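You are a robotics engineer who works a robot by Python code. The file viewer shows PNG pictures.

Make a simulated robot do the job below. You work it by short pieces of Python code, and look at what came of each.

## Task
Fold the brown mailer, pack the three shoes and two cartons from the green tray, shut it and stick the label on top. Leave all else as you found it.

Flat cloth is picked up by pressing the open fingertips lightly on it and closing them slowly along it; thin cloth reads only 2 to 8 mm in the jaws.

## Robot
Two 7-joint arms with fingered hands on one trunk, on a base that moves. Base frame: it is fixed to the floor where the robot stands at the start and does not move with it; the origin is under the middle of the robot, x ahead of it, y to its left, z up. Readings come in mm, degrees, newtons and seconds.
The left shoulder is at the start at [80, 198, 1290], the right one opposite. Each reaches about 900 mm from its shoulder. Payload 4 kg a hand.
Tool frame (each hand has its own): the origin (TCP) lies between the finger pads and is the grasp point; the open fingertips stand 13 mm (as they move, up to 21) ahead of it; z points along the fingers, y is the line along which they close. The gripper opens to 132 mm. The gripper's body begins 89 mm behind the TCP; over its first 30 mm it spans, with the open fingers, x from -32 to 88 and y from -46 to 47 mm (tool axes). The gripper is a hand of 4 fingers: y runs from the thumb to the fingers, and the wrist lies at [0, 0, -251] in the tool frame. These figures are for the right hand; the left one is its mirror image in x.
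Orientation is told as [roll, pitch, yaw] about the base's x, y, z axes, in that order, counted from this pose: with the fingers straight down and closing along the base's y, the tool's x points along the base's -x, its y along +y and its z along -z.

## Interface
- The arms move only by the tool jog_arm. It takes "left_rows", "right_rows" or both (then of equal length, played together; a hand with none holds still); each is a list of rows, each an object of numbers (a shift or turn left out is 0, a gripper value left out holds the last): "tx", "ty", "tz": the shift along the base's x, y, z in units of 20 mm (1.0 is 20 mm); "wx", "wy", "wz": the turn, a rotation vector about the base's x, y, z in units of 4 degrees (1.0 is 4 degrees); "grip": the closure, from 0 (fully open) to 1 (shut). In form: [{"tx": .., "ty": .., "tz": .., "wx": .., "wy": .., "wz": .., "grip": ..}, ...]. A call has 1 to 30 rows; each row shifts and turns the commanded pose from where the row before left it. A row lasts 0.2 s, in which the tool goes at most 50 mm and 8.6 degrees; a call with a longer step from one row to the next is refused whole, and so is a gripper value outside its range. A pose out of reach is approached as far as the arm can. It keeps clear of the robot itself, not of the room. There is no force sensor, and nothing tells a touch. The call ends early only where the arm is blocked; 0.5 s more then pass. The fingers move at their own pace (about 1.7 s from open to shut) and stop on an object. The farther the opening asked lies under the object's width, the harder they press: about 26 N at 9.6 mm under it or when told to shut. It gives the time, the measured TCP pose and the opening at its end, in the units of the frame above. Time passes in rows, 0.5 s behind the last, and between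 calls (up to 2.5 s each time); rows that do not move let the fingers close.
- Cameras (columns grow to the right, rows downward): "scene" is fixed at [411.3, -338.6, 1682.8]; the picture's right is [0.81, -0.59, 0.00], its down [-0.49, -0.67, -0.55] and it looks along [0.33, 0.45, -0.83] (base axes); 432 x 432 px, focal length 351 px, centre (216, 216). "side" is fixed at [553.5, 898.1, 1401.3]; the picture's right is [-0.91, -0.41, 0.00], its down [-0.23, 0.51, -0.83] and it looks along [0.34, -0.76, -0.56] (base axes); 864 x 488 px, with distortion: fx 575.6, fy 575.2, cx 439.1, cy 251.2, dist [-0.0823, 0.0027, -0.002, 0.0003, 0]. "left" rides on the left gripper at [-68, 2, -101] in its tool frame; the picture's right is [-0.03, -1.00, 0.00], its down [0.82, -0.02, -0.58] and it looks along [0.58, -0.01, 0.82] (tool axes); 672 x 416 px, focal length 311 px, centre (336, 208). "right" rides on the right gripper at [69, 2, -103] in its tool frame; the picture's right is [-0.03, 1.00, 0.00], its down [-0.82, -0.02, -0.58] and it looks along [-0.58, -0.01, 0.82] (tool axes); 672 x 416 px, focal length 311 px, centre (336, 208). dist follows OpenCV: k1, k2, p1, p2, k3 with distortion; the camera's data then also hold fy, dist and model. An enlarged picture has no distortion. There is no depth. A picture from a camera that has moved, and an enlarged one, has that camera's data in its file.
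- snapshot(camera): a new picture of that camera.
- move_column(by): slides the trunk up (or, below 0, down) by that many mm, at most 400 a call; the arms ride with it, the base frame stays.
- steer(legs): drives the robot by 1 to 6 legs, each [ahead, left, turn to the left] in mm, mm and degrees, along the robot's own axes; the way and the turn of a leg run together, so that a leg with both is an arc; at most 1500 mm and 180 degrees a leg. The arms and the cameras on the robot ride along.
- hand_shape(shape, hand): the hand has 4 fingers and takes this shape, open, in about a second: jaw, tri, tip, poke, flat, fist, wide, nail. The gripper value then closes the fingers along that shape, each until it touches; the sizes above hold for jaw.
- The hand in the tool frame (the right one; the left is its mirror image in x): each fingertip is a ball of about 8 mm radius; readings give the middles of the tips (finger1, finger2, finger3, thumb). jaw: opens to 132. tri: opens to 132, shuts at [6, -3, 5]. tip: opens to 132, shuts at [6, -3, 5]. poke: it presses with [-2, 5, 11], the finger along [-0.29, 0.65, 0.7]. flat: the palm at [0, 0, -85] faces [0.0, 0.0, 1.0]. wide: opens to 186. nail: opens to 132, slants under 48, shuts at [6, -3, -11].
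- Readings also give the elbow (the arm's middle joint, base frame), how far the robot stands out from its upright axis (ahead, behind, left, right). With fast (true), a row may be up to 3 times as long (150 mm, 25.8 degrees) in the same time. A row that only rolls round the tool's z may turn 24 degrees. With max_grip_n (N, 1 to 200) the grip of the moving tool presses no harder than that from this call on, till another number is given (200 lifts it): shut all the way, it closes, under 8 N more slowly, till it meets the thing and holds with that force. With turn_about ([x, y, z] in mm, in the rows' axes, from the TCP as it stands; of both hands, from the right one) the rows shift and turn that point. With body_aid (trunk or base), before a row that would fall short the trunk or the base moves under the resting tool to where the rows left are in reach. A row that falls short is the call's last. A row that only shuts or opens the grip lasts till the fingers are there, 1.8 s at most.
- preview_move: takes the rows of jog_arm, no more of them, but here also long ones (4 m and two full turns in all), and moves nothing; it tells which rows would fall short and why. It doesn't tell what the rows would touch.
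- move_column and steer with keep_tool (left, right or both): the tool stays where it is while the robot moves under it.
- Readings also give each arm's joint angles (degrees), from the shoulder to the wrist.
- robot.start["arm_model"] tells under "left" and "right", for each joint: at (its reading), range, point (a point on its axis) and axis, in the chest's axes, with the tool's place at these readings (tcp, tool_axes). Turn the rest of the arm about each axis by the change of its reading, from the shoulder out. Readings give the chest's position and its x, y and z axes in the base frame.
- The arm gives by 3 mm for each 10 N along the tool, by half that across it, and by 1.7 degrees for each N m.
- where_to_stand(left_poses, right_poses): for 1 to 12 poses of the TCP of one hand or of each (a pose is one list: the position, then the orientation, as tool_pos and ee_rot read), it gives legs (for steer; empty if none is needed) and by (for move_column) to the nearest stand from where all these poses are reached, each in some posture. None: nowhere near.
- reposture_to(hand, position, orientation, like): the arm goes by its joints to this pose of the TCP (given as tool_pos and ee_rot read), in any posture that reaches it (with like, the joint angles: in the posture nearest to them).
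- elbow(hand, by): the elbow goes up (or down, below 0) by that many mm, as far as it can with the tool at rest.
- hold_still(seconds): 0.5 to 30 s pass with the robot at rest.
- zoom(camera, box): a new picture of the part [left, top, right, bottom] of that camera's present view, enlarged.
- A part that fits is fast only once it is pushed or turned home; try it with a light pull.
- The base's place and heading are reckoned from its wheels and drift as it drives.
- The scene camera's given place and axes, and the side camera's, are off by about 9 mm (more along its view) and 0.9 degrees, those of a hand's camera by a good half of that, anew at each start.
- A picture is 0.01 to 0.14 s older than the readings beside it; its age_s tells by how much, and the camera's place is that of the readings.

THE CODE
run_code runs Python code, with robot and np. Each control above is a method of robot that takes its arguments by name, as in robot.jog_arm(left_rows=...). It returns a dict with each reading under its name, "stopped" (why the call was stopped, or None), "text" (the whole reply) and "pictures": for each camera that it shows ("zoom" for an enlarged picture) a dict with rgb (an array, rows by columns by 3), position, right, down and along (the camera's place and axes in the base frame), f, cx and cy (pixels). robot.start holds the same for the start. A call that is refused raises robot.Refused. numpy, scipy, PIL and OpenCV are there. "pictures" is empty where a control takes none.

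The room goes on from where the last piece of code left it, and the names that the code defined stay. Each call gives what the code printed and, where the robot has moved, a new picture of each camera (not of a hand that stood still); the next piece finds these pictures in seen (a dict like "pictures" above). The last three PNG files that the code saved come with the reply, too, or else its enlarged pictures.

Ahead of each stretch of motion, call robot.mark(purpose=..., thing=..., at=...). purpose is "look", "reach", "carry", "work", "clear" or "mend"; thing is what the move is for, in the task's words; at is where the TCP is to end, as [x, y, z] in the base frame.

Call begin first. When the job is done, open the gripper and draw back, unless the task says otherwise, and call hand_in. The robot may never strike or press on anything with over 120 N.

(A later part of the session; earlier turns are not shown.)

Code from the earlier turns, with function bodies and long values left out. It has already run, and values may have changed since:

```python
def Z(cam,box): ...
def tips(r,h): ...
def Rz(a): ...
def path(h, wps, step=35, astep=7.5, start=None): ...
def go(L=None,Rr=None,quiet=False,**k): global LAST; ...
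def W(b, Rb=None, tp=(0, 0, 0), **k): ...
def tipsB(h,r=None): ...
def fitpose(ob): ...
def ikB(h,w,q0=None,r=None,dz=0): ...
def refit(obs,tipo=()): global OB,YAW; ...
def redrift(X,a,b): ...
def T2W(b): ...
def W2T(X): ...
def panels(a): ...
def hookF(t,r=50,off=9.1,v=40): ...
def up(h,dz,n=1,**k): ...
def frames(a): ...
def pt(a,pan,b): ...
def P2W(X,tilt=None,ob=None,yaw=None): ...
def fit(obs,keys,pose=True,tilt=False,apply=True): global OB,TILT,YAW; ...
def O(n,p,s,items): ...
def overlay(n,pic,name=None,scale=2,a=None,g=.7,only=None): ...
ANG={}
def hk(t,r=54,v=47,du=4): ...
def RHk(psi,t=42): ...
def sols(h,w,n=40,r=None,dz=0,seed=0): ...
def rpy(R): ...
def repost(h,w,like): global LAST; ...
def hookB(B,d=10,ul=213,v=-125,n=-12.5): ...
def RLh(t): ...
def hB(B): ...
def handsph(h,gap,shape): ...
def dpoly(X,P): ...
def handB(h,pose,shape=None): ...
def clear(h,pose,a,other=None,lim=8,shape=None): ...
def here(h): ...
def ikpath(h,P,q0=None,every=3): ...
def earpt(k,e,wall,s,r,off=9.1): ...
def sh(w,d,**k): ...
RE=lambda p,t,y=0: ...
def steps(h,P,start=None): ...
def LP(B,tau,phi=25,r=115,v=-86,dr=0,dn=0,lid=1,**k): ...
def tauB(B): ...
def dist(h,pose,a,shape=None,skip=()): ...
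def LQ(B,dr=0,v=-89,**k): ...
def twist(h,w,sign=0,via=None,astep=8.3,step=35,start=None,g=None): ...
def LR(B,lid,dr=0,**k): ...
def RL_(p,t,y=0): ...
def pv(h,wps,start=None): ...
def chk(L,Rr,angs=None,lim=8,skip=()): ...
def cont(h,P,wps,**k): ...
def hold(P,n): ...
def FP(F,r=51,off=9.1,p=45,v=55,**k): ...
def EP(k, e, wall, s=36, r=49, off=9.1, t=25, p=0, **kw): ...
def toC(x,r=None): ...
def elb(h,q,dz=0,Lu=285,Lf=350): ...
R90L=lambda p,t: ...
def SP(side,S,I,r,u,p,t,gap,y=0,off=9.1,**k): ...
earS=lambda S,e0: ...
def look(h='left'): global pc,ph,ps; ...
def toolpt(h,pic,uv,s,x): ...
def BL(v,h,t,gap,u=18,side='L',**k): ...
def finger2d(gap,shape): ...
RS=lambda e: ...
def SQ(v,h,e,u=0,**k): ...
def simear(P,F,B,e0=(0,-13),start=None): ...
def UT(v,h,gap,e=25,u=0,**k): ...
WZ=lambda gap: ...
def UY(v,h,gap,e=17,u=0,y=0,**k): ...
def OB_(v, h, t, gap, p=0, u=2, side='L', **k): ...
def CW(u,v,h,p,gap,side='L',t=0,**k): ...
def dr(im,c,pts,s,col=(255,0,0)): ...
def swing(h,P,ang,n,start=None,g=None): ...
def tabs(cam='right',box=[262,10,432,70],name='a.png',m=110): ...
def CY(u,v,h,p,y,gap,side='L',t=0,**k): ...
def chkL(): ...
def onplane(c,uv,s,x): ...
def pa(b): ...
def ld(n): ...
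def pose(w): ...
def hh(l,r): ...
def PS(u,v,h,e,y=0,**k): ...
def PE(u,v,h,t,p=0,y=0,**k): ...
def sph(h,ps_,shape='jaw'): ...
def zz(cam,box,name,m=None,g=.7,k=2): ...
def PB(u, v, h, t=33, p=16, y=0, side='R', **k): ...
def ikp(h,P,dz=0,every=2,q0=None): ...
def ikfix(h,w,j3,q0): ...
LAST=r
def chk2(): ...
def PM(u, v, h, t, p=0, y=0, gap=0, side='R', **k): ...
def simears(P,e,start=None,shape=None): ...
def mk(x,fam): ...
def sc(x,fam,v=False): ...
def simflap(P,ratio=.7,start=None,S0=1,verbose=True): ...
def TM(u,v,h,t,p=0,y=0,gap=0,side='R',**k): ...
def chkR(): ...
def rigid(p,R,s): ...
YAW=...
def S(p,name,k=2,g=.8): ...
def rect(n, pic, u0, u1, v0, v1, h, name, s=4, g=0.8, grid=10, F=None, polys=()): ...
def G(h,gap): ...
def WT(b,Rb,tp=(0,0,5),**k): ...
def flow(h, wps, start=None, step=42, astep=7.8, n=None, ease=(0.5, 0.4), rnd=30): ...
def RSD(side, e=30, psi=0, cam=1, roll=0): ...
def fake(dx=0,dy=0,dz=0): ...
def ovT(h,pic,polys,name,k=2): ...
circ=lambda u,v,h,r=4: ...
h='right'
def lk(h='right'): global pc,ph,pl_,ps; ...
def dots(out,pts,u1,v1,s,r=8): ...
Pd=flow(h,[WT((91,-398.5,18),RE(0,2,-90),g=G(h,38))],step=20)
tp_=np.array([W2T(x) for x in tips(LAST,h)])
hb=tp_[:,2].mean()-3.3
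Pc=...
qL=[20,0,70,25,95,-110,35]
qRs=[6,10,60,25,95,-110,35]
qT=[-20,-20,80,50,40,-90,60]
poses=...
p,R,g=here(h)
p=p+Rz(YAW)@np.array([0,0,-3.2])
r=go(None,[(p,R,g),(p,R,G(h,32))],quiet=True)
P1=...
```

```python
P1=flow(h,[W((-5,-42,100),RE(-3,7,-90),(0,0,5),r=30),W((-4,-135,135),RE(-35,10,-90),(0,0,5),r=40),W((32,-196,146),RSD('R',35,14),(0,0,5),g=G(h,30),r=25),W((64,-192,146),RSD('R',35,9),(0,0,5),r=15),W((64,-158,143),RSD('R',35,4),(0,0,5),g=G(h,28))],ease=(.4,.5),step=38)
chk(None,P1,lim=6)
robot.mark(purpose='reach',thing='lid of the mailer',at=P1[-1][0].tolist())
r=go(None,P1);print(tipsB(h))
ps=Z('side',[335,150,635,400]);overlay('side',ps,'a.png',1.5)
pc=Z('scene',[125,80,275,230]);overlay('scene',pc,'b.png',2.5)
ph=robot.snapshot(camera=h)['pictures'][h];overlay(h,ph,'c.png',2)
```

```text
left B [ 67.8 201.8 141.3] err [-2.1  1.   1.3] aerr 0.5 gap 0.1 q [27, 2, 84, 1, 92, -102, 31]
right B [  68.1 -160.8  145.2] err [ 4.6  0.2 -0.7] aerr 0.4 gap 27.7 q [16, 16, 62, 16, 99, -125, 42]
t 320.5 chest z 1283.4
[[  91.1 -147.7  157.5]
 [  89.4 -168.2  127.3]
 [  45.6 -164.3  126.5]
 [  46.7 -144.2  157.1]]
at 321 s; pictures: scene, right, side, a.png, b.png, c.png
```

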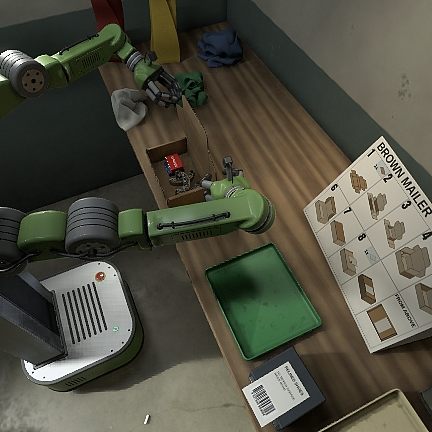

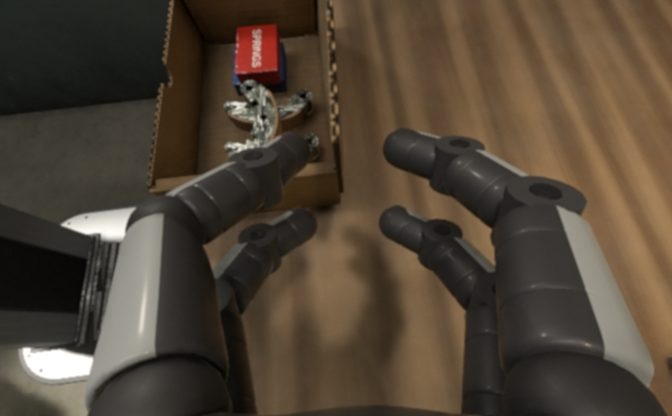

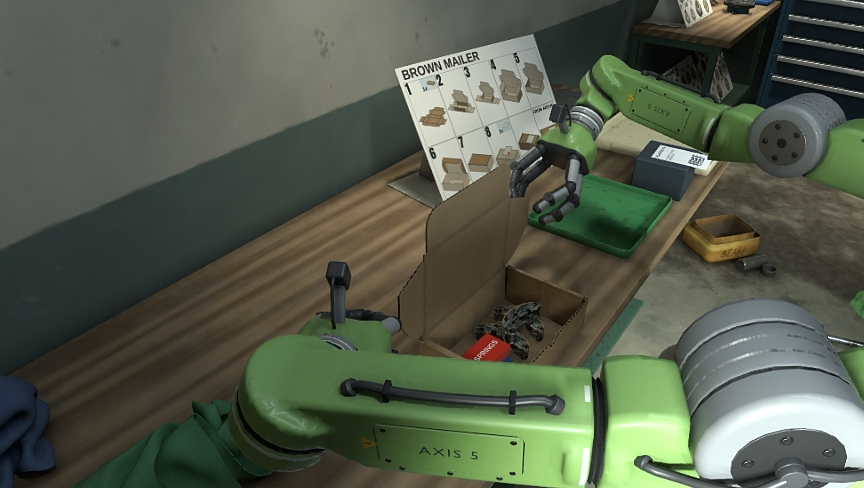

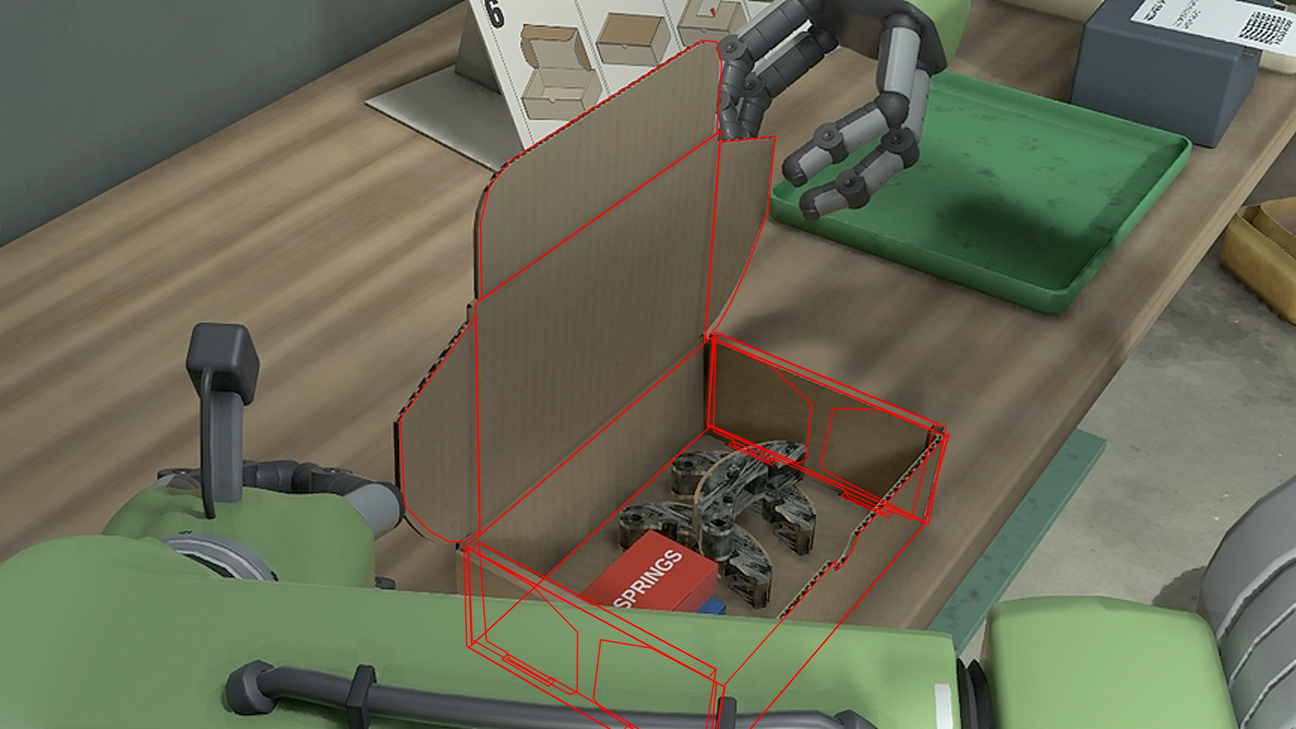

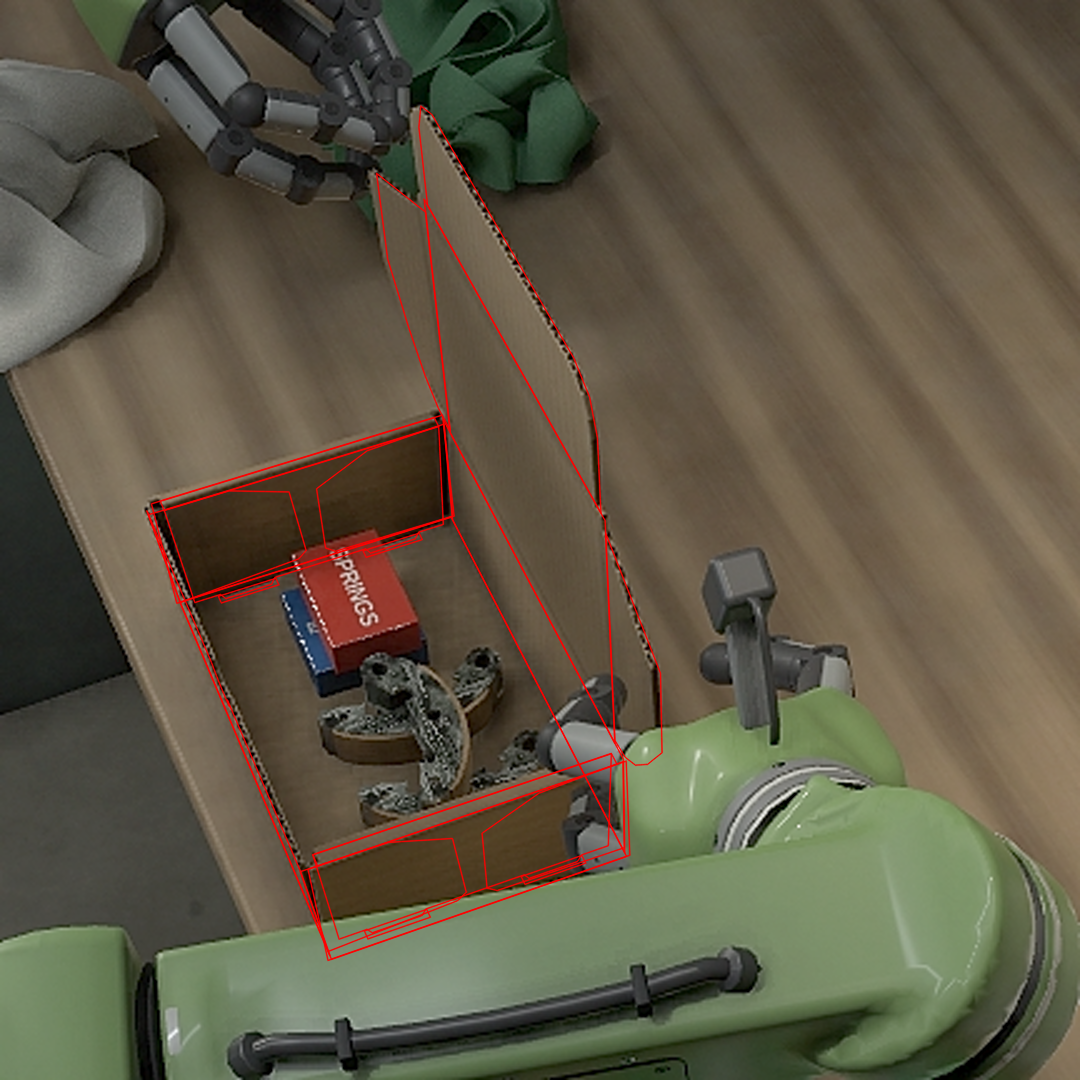

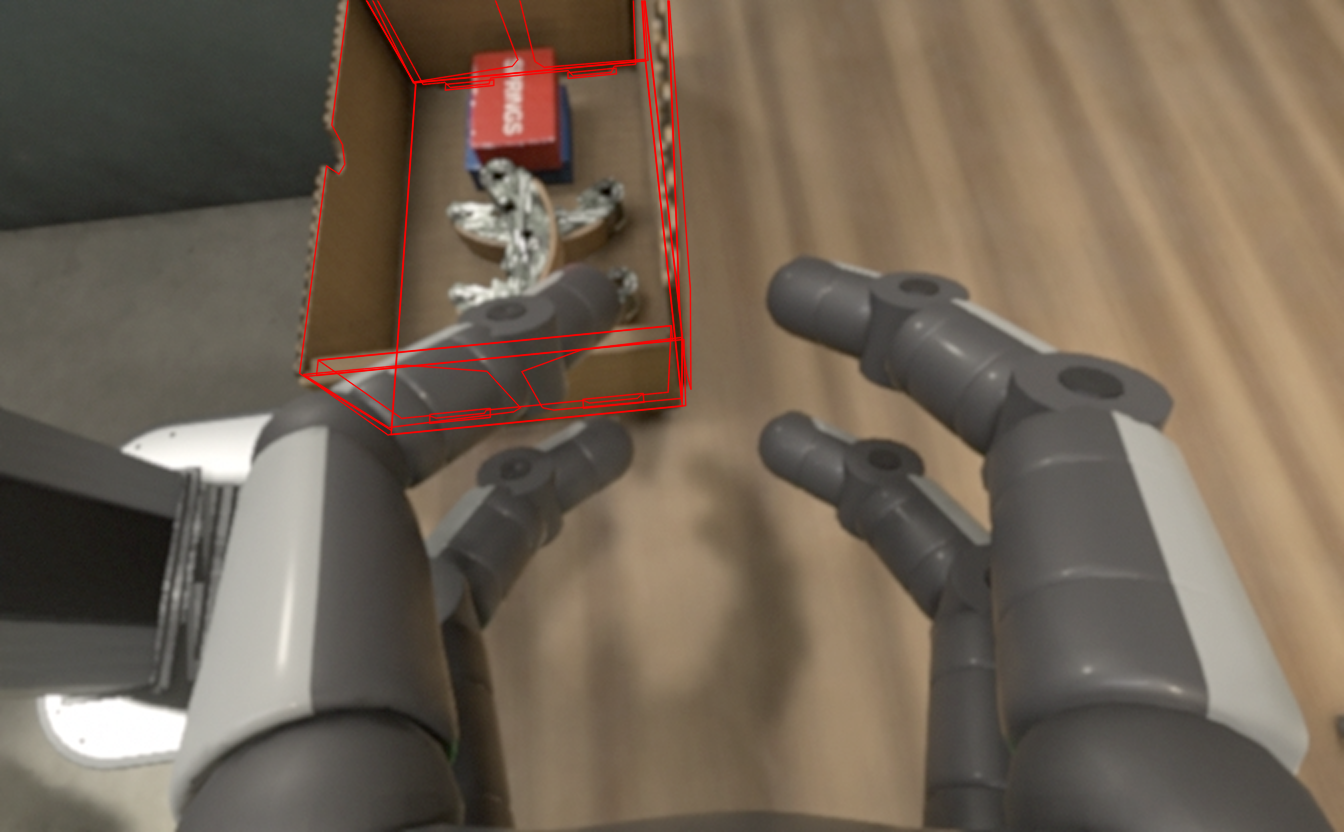

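```python
U0=66.
def FB(side,bu,bv,psi,gap,e=8,hc=145,**k):
    # front upper ball's middle at (bu, +-bv), pairs centred on height hc
    sg=1 if side=='L' else -1;hd='left' if side=='L' else 'right'
    return W((bu,sg*bv,hc+18*np.cos(np.radians(e))),RSD(side,e,psi),(-18*sg,-(gap/2+8),5),g=G(hd,gap),**k)
def flapball(phi,psi,psi0=38,beta=57,s=8,rho=10,r=None,sq=0):
    f=np.radians(phi);b=np.radians(beta)
    er=np.array([-np.sin(f),np.cos(f)]);nn=np.array([np.cos(f),np.sin(f)]);c=np.array([U0,96.])
    if phi<beta: x=c+54.2*er-s*np.array([-np.sin(b),np.cos(b)])+rho*np.array([np.cos(b),np.sin(b)])
    else:
        if r is None: r=54.2-s+8*np.radians((psi-psi0)-(phi-beta))
        x=c+r*er+rho*nn
    return x-[0,sq]
b0=flapball(4,38);print(b0)
Lp=flow('left',[FB('L',b0[0]+6,b0[1]+26,38,40,r=15),FB('L',b0[0]+3,b0[1]+6,38,40)],n=6)
Rp=flow('right',[W((62,-77,143),RSD('R',35,3),(0,0,5),g=G('right',22))],n=6)
Rp+=[(Rp[-1][0],Rp[-1][1],G('right',8)),(Rp[-1][0],Rp[-1][1],1.),(Rp[-1][0],Rp[-1][1],1.)]
chk(Lp,Rp[:6],lim=6);print(ikp('left',Lp,every=3))
robot.mark(purpose='reach',thing='lid and left dust flap',at=Rp[-1][0].tolist())
r=go(Lp,Rp,max_grip_n=200);print(tipsB('left'));print(tipsB('right'))
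def lk2(h):
    global ps,pc,ph
    ps=Z('side',[335,150,635,400]);overlay('side',ps,'a.png',1.5)
    pc=Z('scene',[125,80,275,230]);overlay('scene',pc,'b.png',2.5)
    ph=robot.snapshot(camera=h)['pictures'][h];overlay(h,ph,'c.png',2)
lk2('left')
```

```text
[ 74.4 154.1]
3 ['R dR:ball+o 6']
4 ['R lid:ball+o 5', 'R dR:ball+o 5']
5 ['R lid:ball+o 4']
[(0, [27, 2, 82, 5, 92, -103, 33]), (3, [29, 4, 73, 5, 104, -99, 24]), (6, [27, 3, 70, 6, 113, -95, 18])]
left B [ 92.3 184.3 146.6] err [-2.2  1.6  0.9] aerr 0.4 gap 40.6 q [27, 2, 72, 3, 113, -96, 17]
right B [ 65.2 -81.9 145.4] err [ 3.1 -1.6 -0.5] aerr 0.4 gap 6.4 q [7, 12, 63, 22, 95, -118, 44]
t 324.2 chest z 1284.1
[[119.8 195.2 163.3]
 [115.4 199.7 127.8]
 [ 72.3 165.3 127.4]
 [ 74.8 161.3 163.8]]
[[ 72.6 -70.5 158.7]
 [ 72.7 -90.2 128.1]
 [ 59.8 -89.8 129.2]
 [ 59.3 -69.  158.1]]
at 324 s; pictures: scene, right, left, side, a.png, b.png, c.png
```

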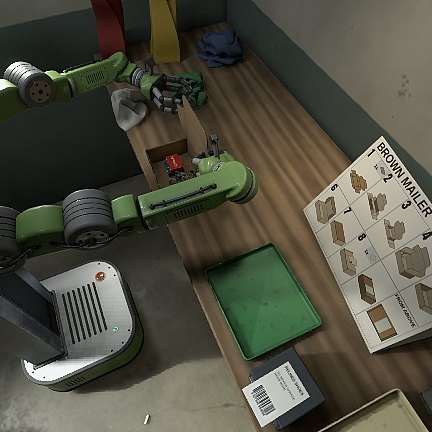

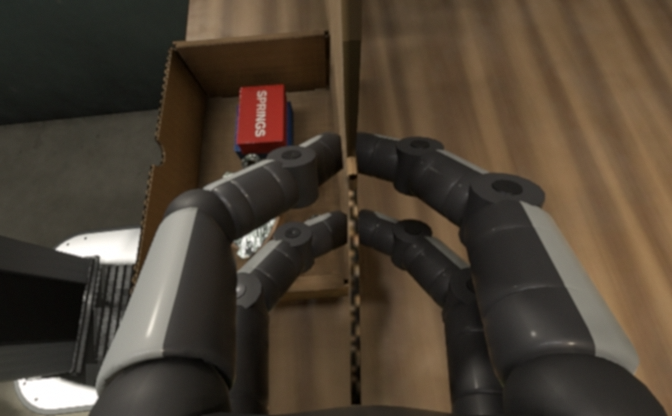

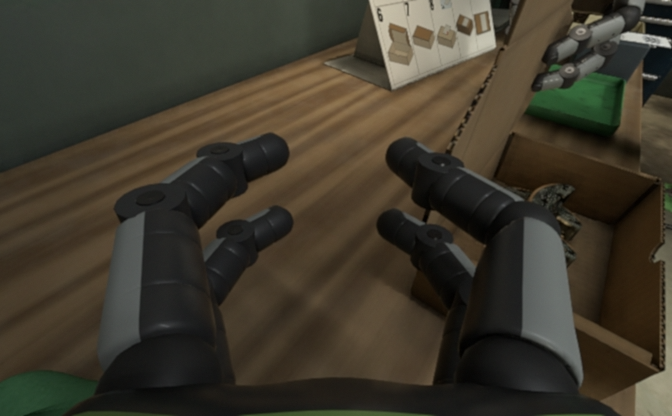

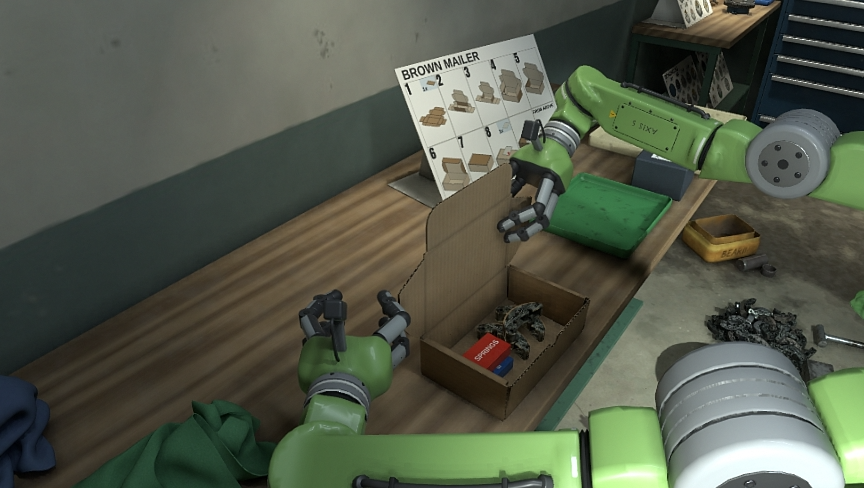

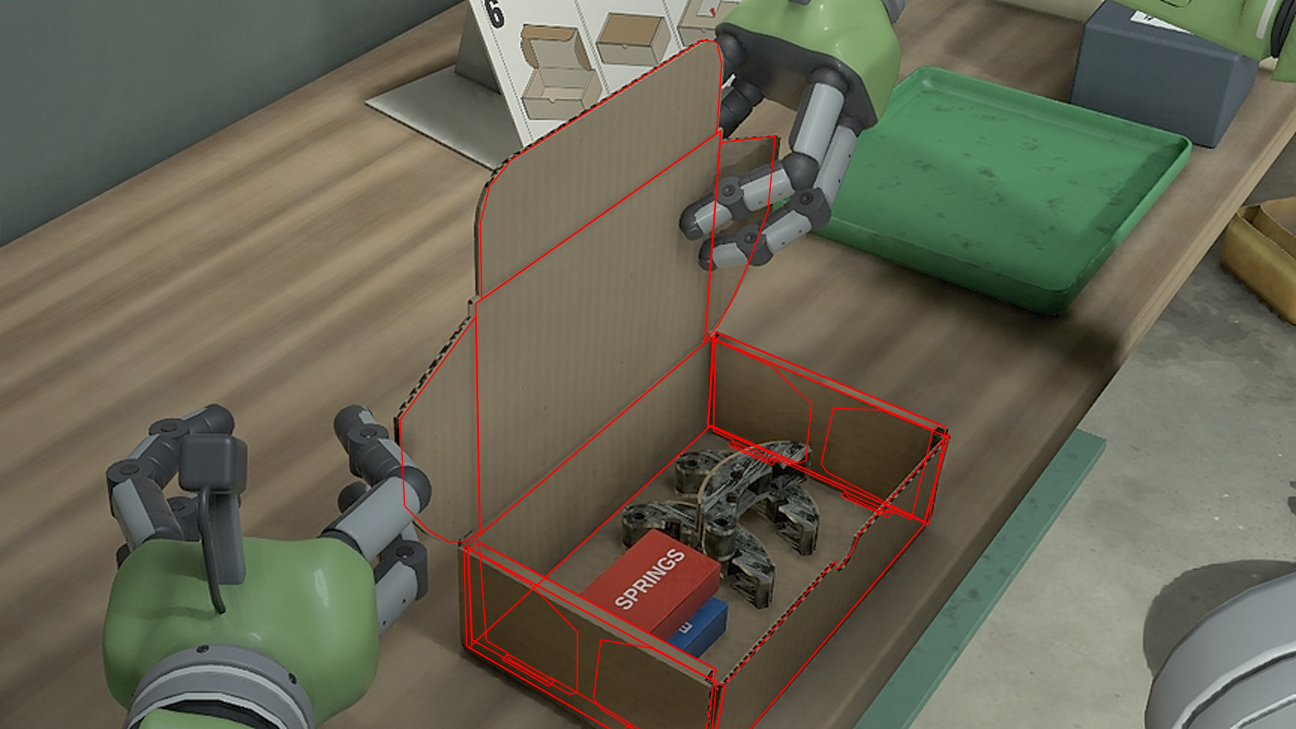

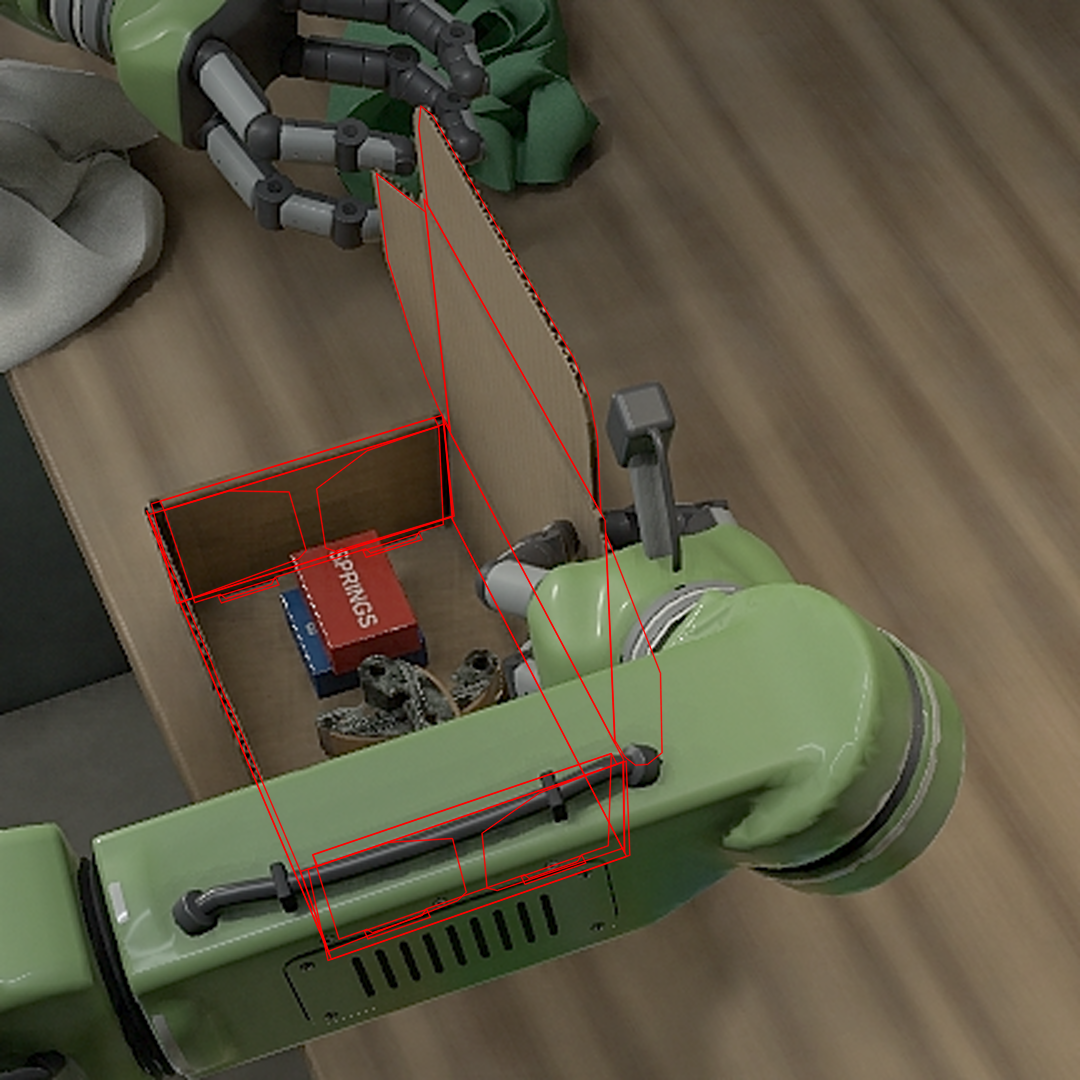

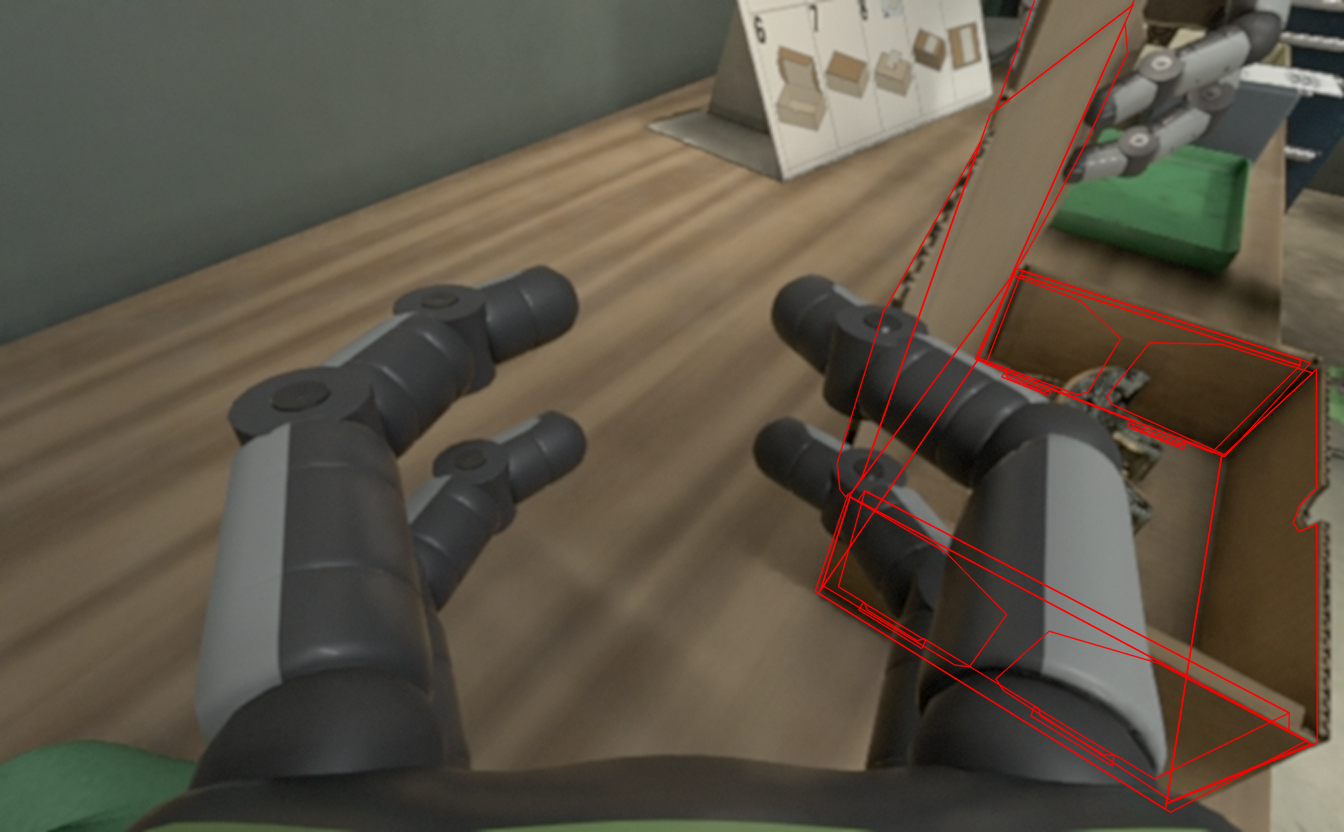

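```python
U0=65.
eL=np.array([-2.,1.3])
wps=[]
for phi,sq in((5,0),(7,4),(14,5),(24,5),(36,4),(48,3),(57,2)):
    b=flapball(phi,38,s=8,sq=sq)-eL;wps.append(FB('L',b[0],b[1],38,40,hc=140,n=1))
Lp=path('left',wps);print(ikp('left',Lp,every=3))
robot.mark(purpose='work',thing='left dust flap',at=Lp[-1][0].tolist())
r=go(Lp,None);print(tipsB('left'));print(tipsB('right'))
ANG['dL']=57;lk2('left')
```

```text
[(0, [27, 2, 70, 5, 113, -95, 18]), (3, [26, -3, 74, 6, 113, -94, 17]), (6, [26, -13, 83, 9, 112, -94, 17]), (7, [26, -16, 84, 10, 112, -94, 17])]
left B [ 51.1 151.2 141.1] err [0.4 1.8 0.4] aerr 0.2 gap 39.6 q [26, -17, 83, 15, 112, -94, 20]
right B [ 65.4 -82.3 145.5] err [ 3.2 -2.1 -0.4] aerr 0.3 gap 6.5 q [7, 12, 63, 22, 95, -118, 44]
t 326.2 chest z 1281.2
[[ 78.5 162.2 157.8]
 [ 74.2 166.6 122.3]
 [ 30.5 131.1 122.5]
 [ 33.6 127.7 158.1]]
[[ 72.7 -70.9 158.8]
 [ 73.  -90.6 128.2]
 [ 60.1 -90.3 129.2]
 [ 59.4 -69.5 158.2]]
at 326 s; pictures: scene, left, side, a.png, b.png, c.png
```

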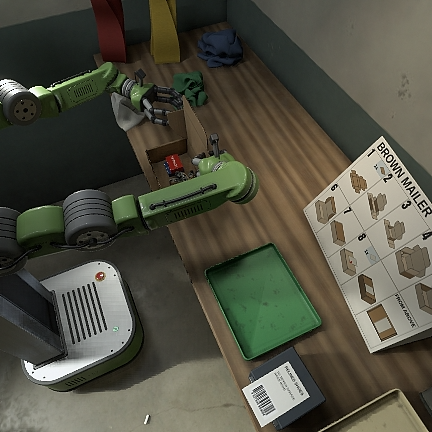

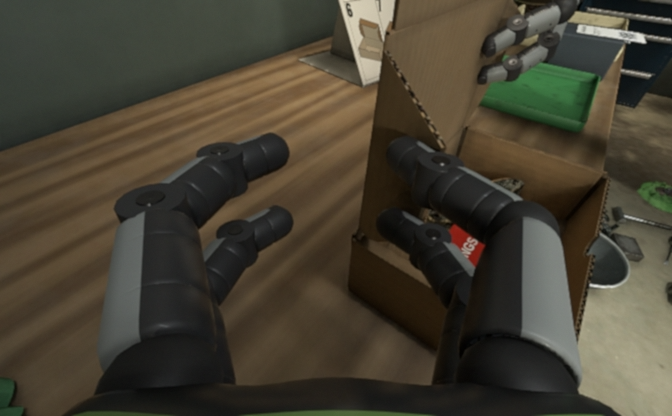

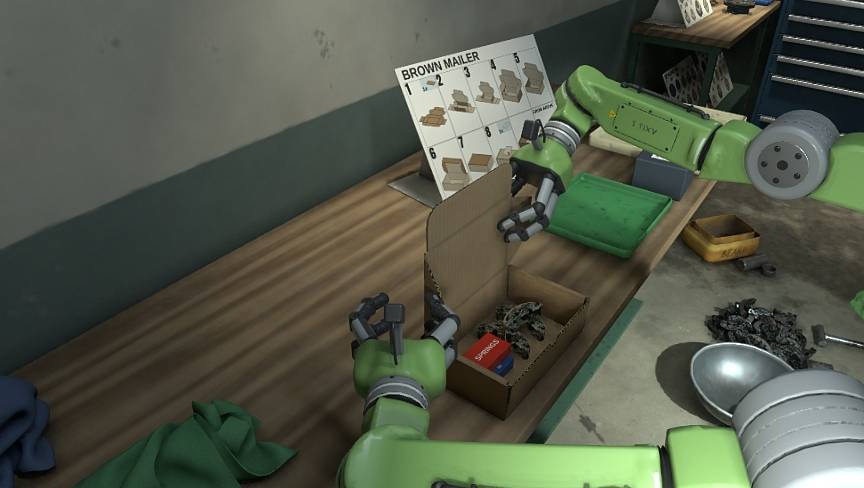

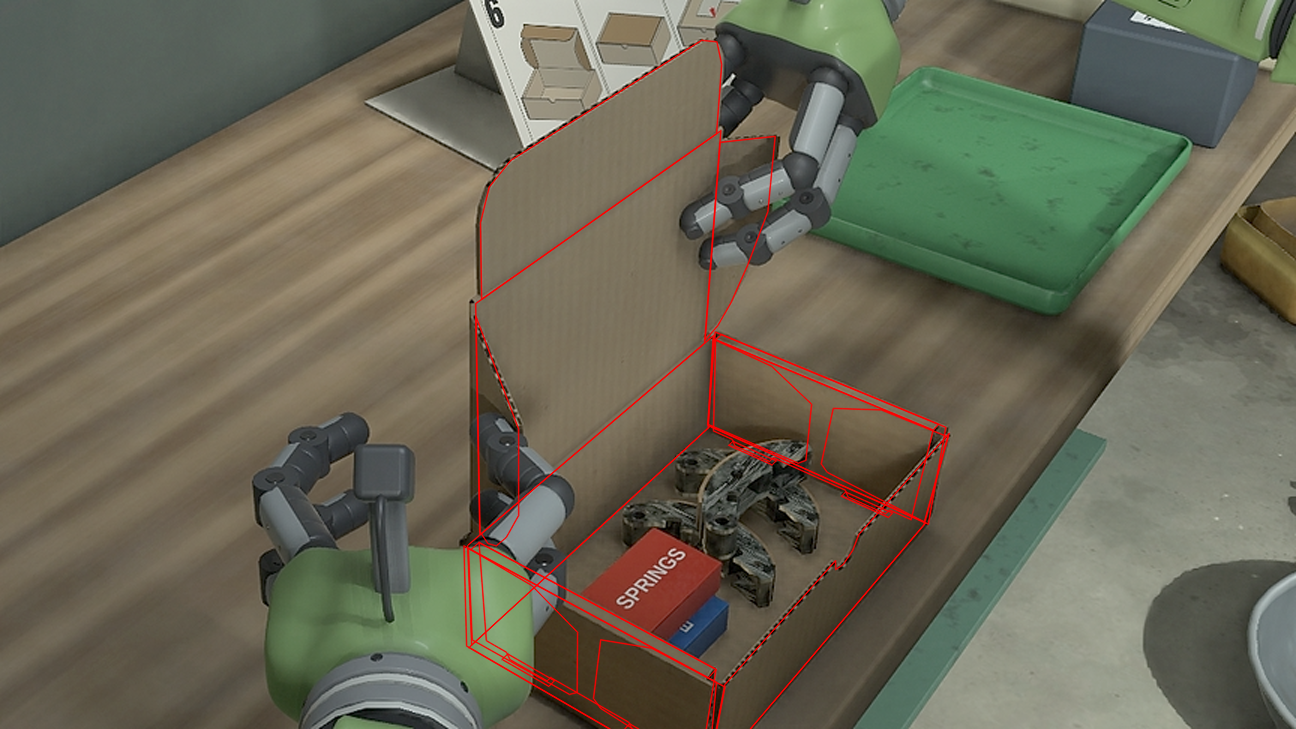

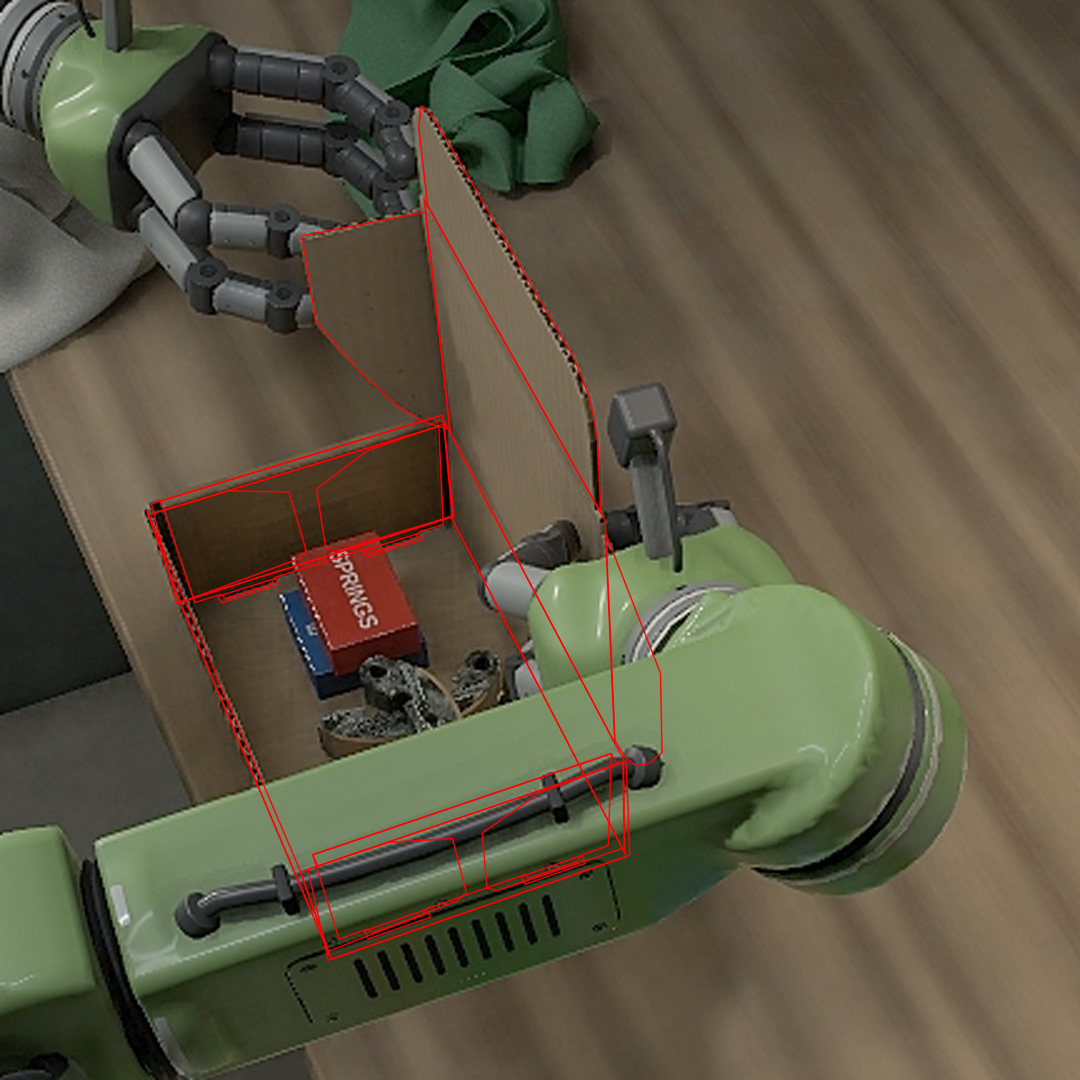

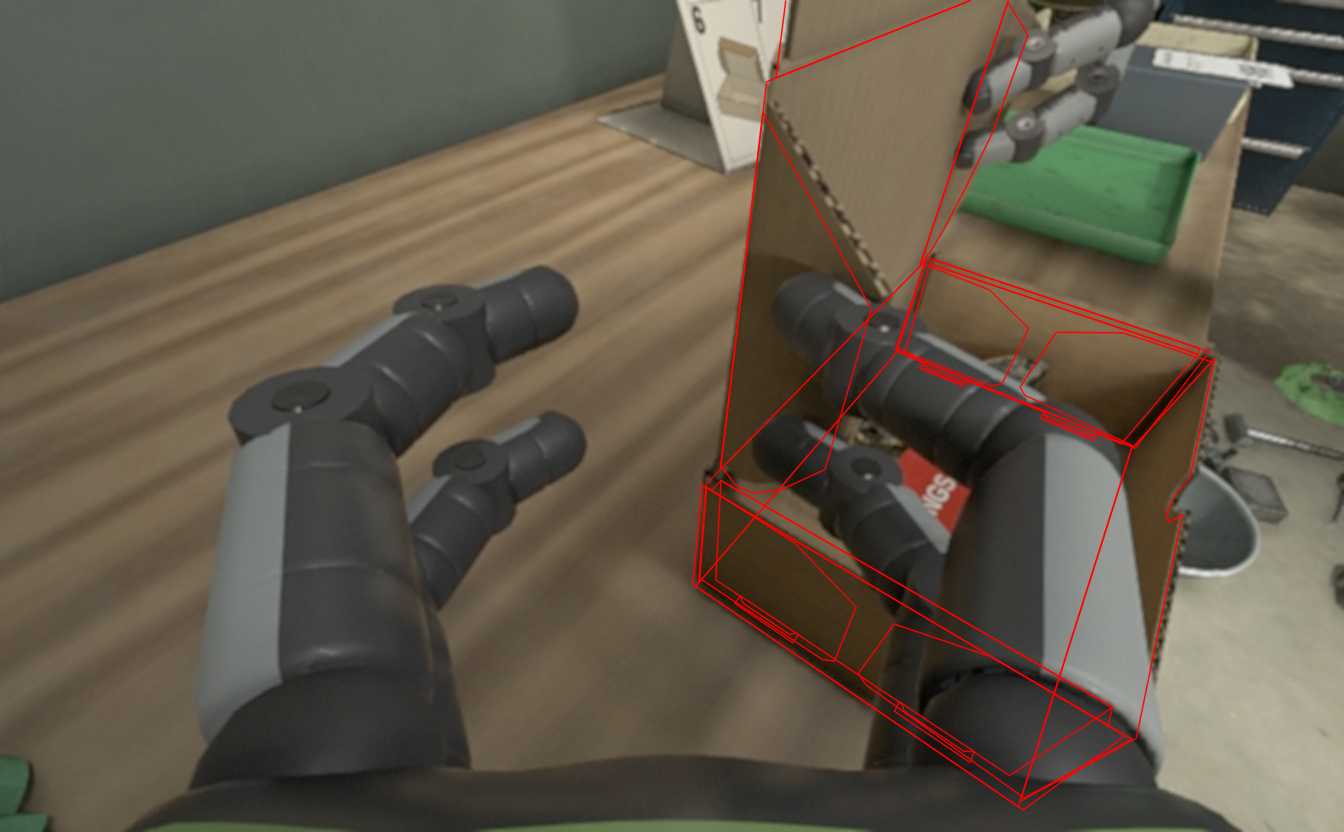

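```python
eL=np.array([-.5,1.5])
wps=[]
for phi,psi,r_ in((70,35,44),(85,29,41.5),(100,23,39),(113,18,37.5),(125,15,36.5),(136,13,36)):
    b=flapball(phi,psi,r=r_,sq=1)-eL;wps.append(FB('L',b[0],b[1],psi,40,hc=140,n=1))
Lp=path('left',wps);print(ikp('left',Lp,every=3))
chk(Lp,None,[{'dL':x} for x in(70,85,100,113,125,136)],lim=5)
robot.mark(purpose='work',thing='left dust flap',at=Lp[-1][0].tolist())
r=go(Lp,None);print(tipsB('left'));print(tipsB('right'))
ANG['dL']=136;lk2('left')
```

```text
[(0, [26, -16, 82, 15, 112, -94, 20]), (3, [22, 0, 71, 8, 117, -109, 23]), (6, [19, 16, 56, 5, 120, -117, 25])]
0 ['L dL:ball-c -2']
1 ['L dL:ball-c -2']
2 ['L dL:ball-c -1']
3 ['L dL:ball-c -1']
4 ['L dL:ball-c -0']
5 ['L dL:ball-c 0']
left B [ 57.8  87.8 142.2] err [-1.1 -0.1  1.5] aerr 0.4 gap 41.1 q [19, 16, 57, 3, 120, -118, 24]
right B [ 66.3 -82.9 144. ] err [ 4.  -2.9 -1.9] aerr 0.4 gap 6.5 q [7, 12, 64, 21, 95, -117, 43]
t 327.8 chest z 1285.9
[[ 87.2  86.1 159. ]
 [ 85.4  92.  123.5]
 [ 30.7  79.3 123.8]
 [ 30.4  72.4 159.1]]
[[ 73.7 -71.5 157.3]
 [ 73.9 -91.2 126.7]
 [ 61.  -90.8 127.7]
 [ 60.3 -69.5 158.5]]
at 328 s; pictures: scene, left, side, a.png, b.png, c.png
```

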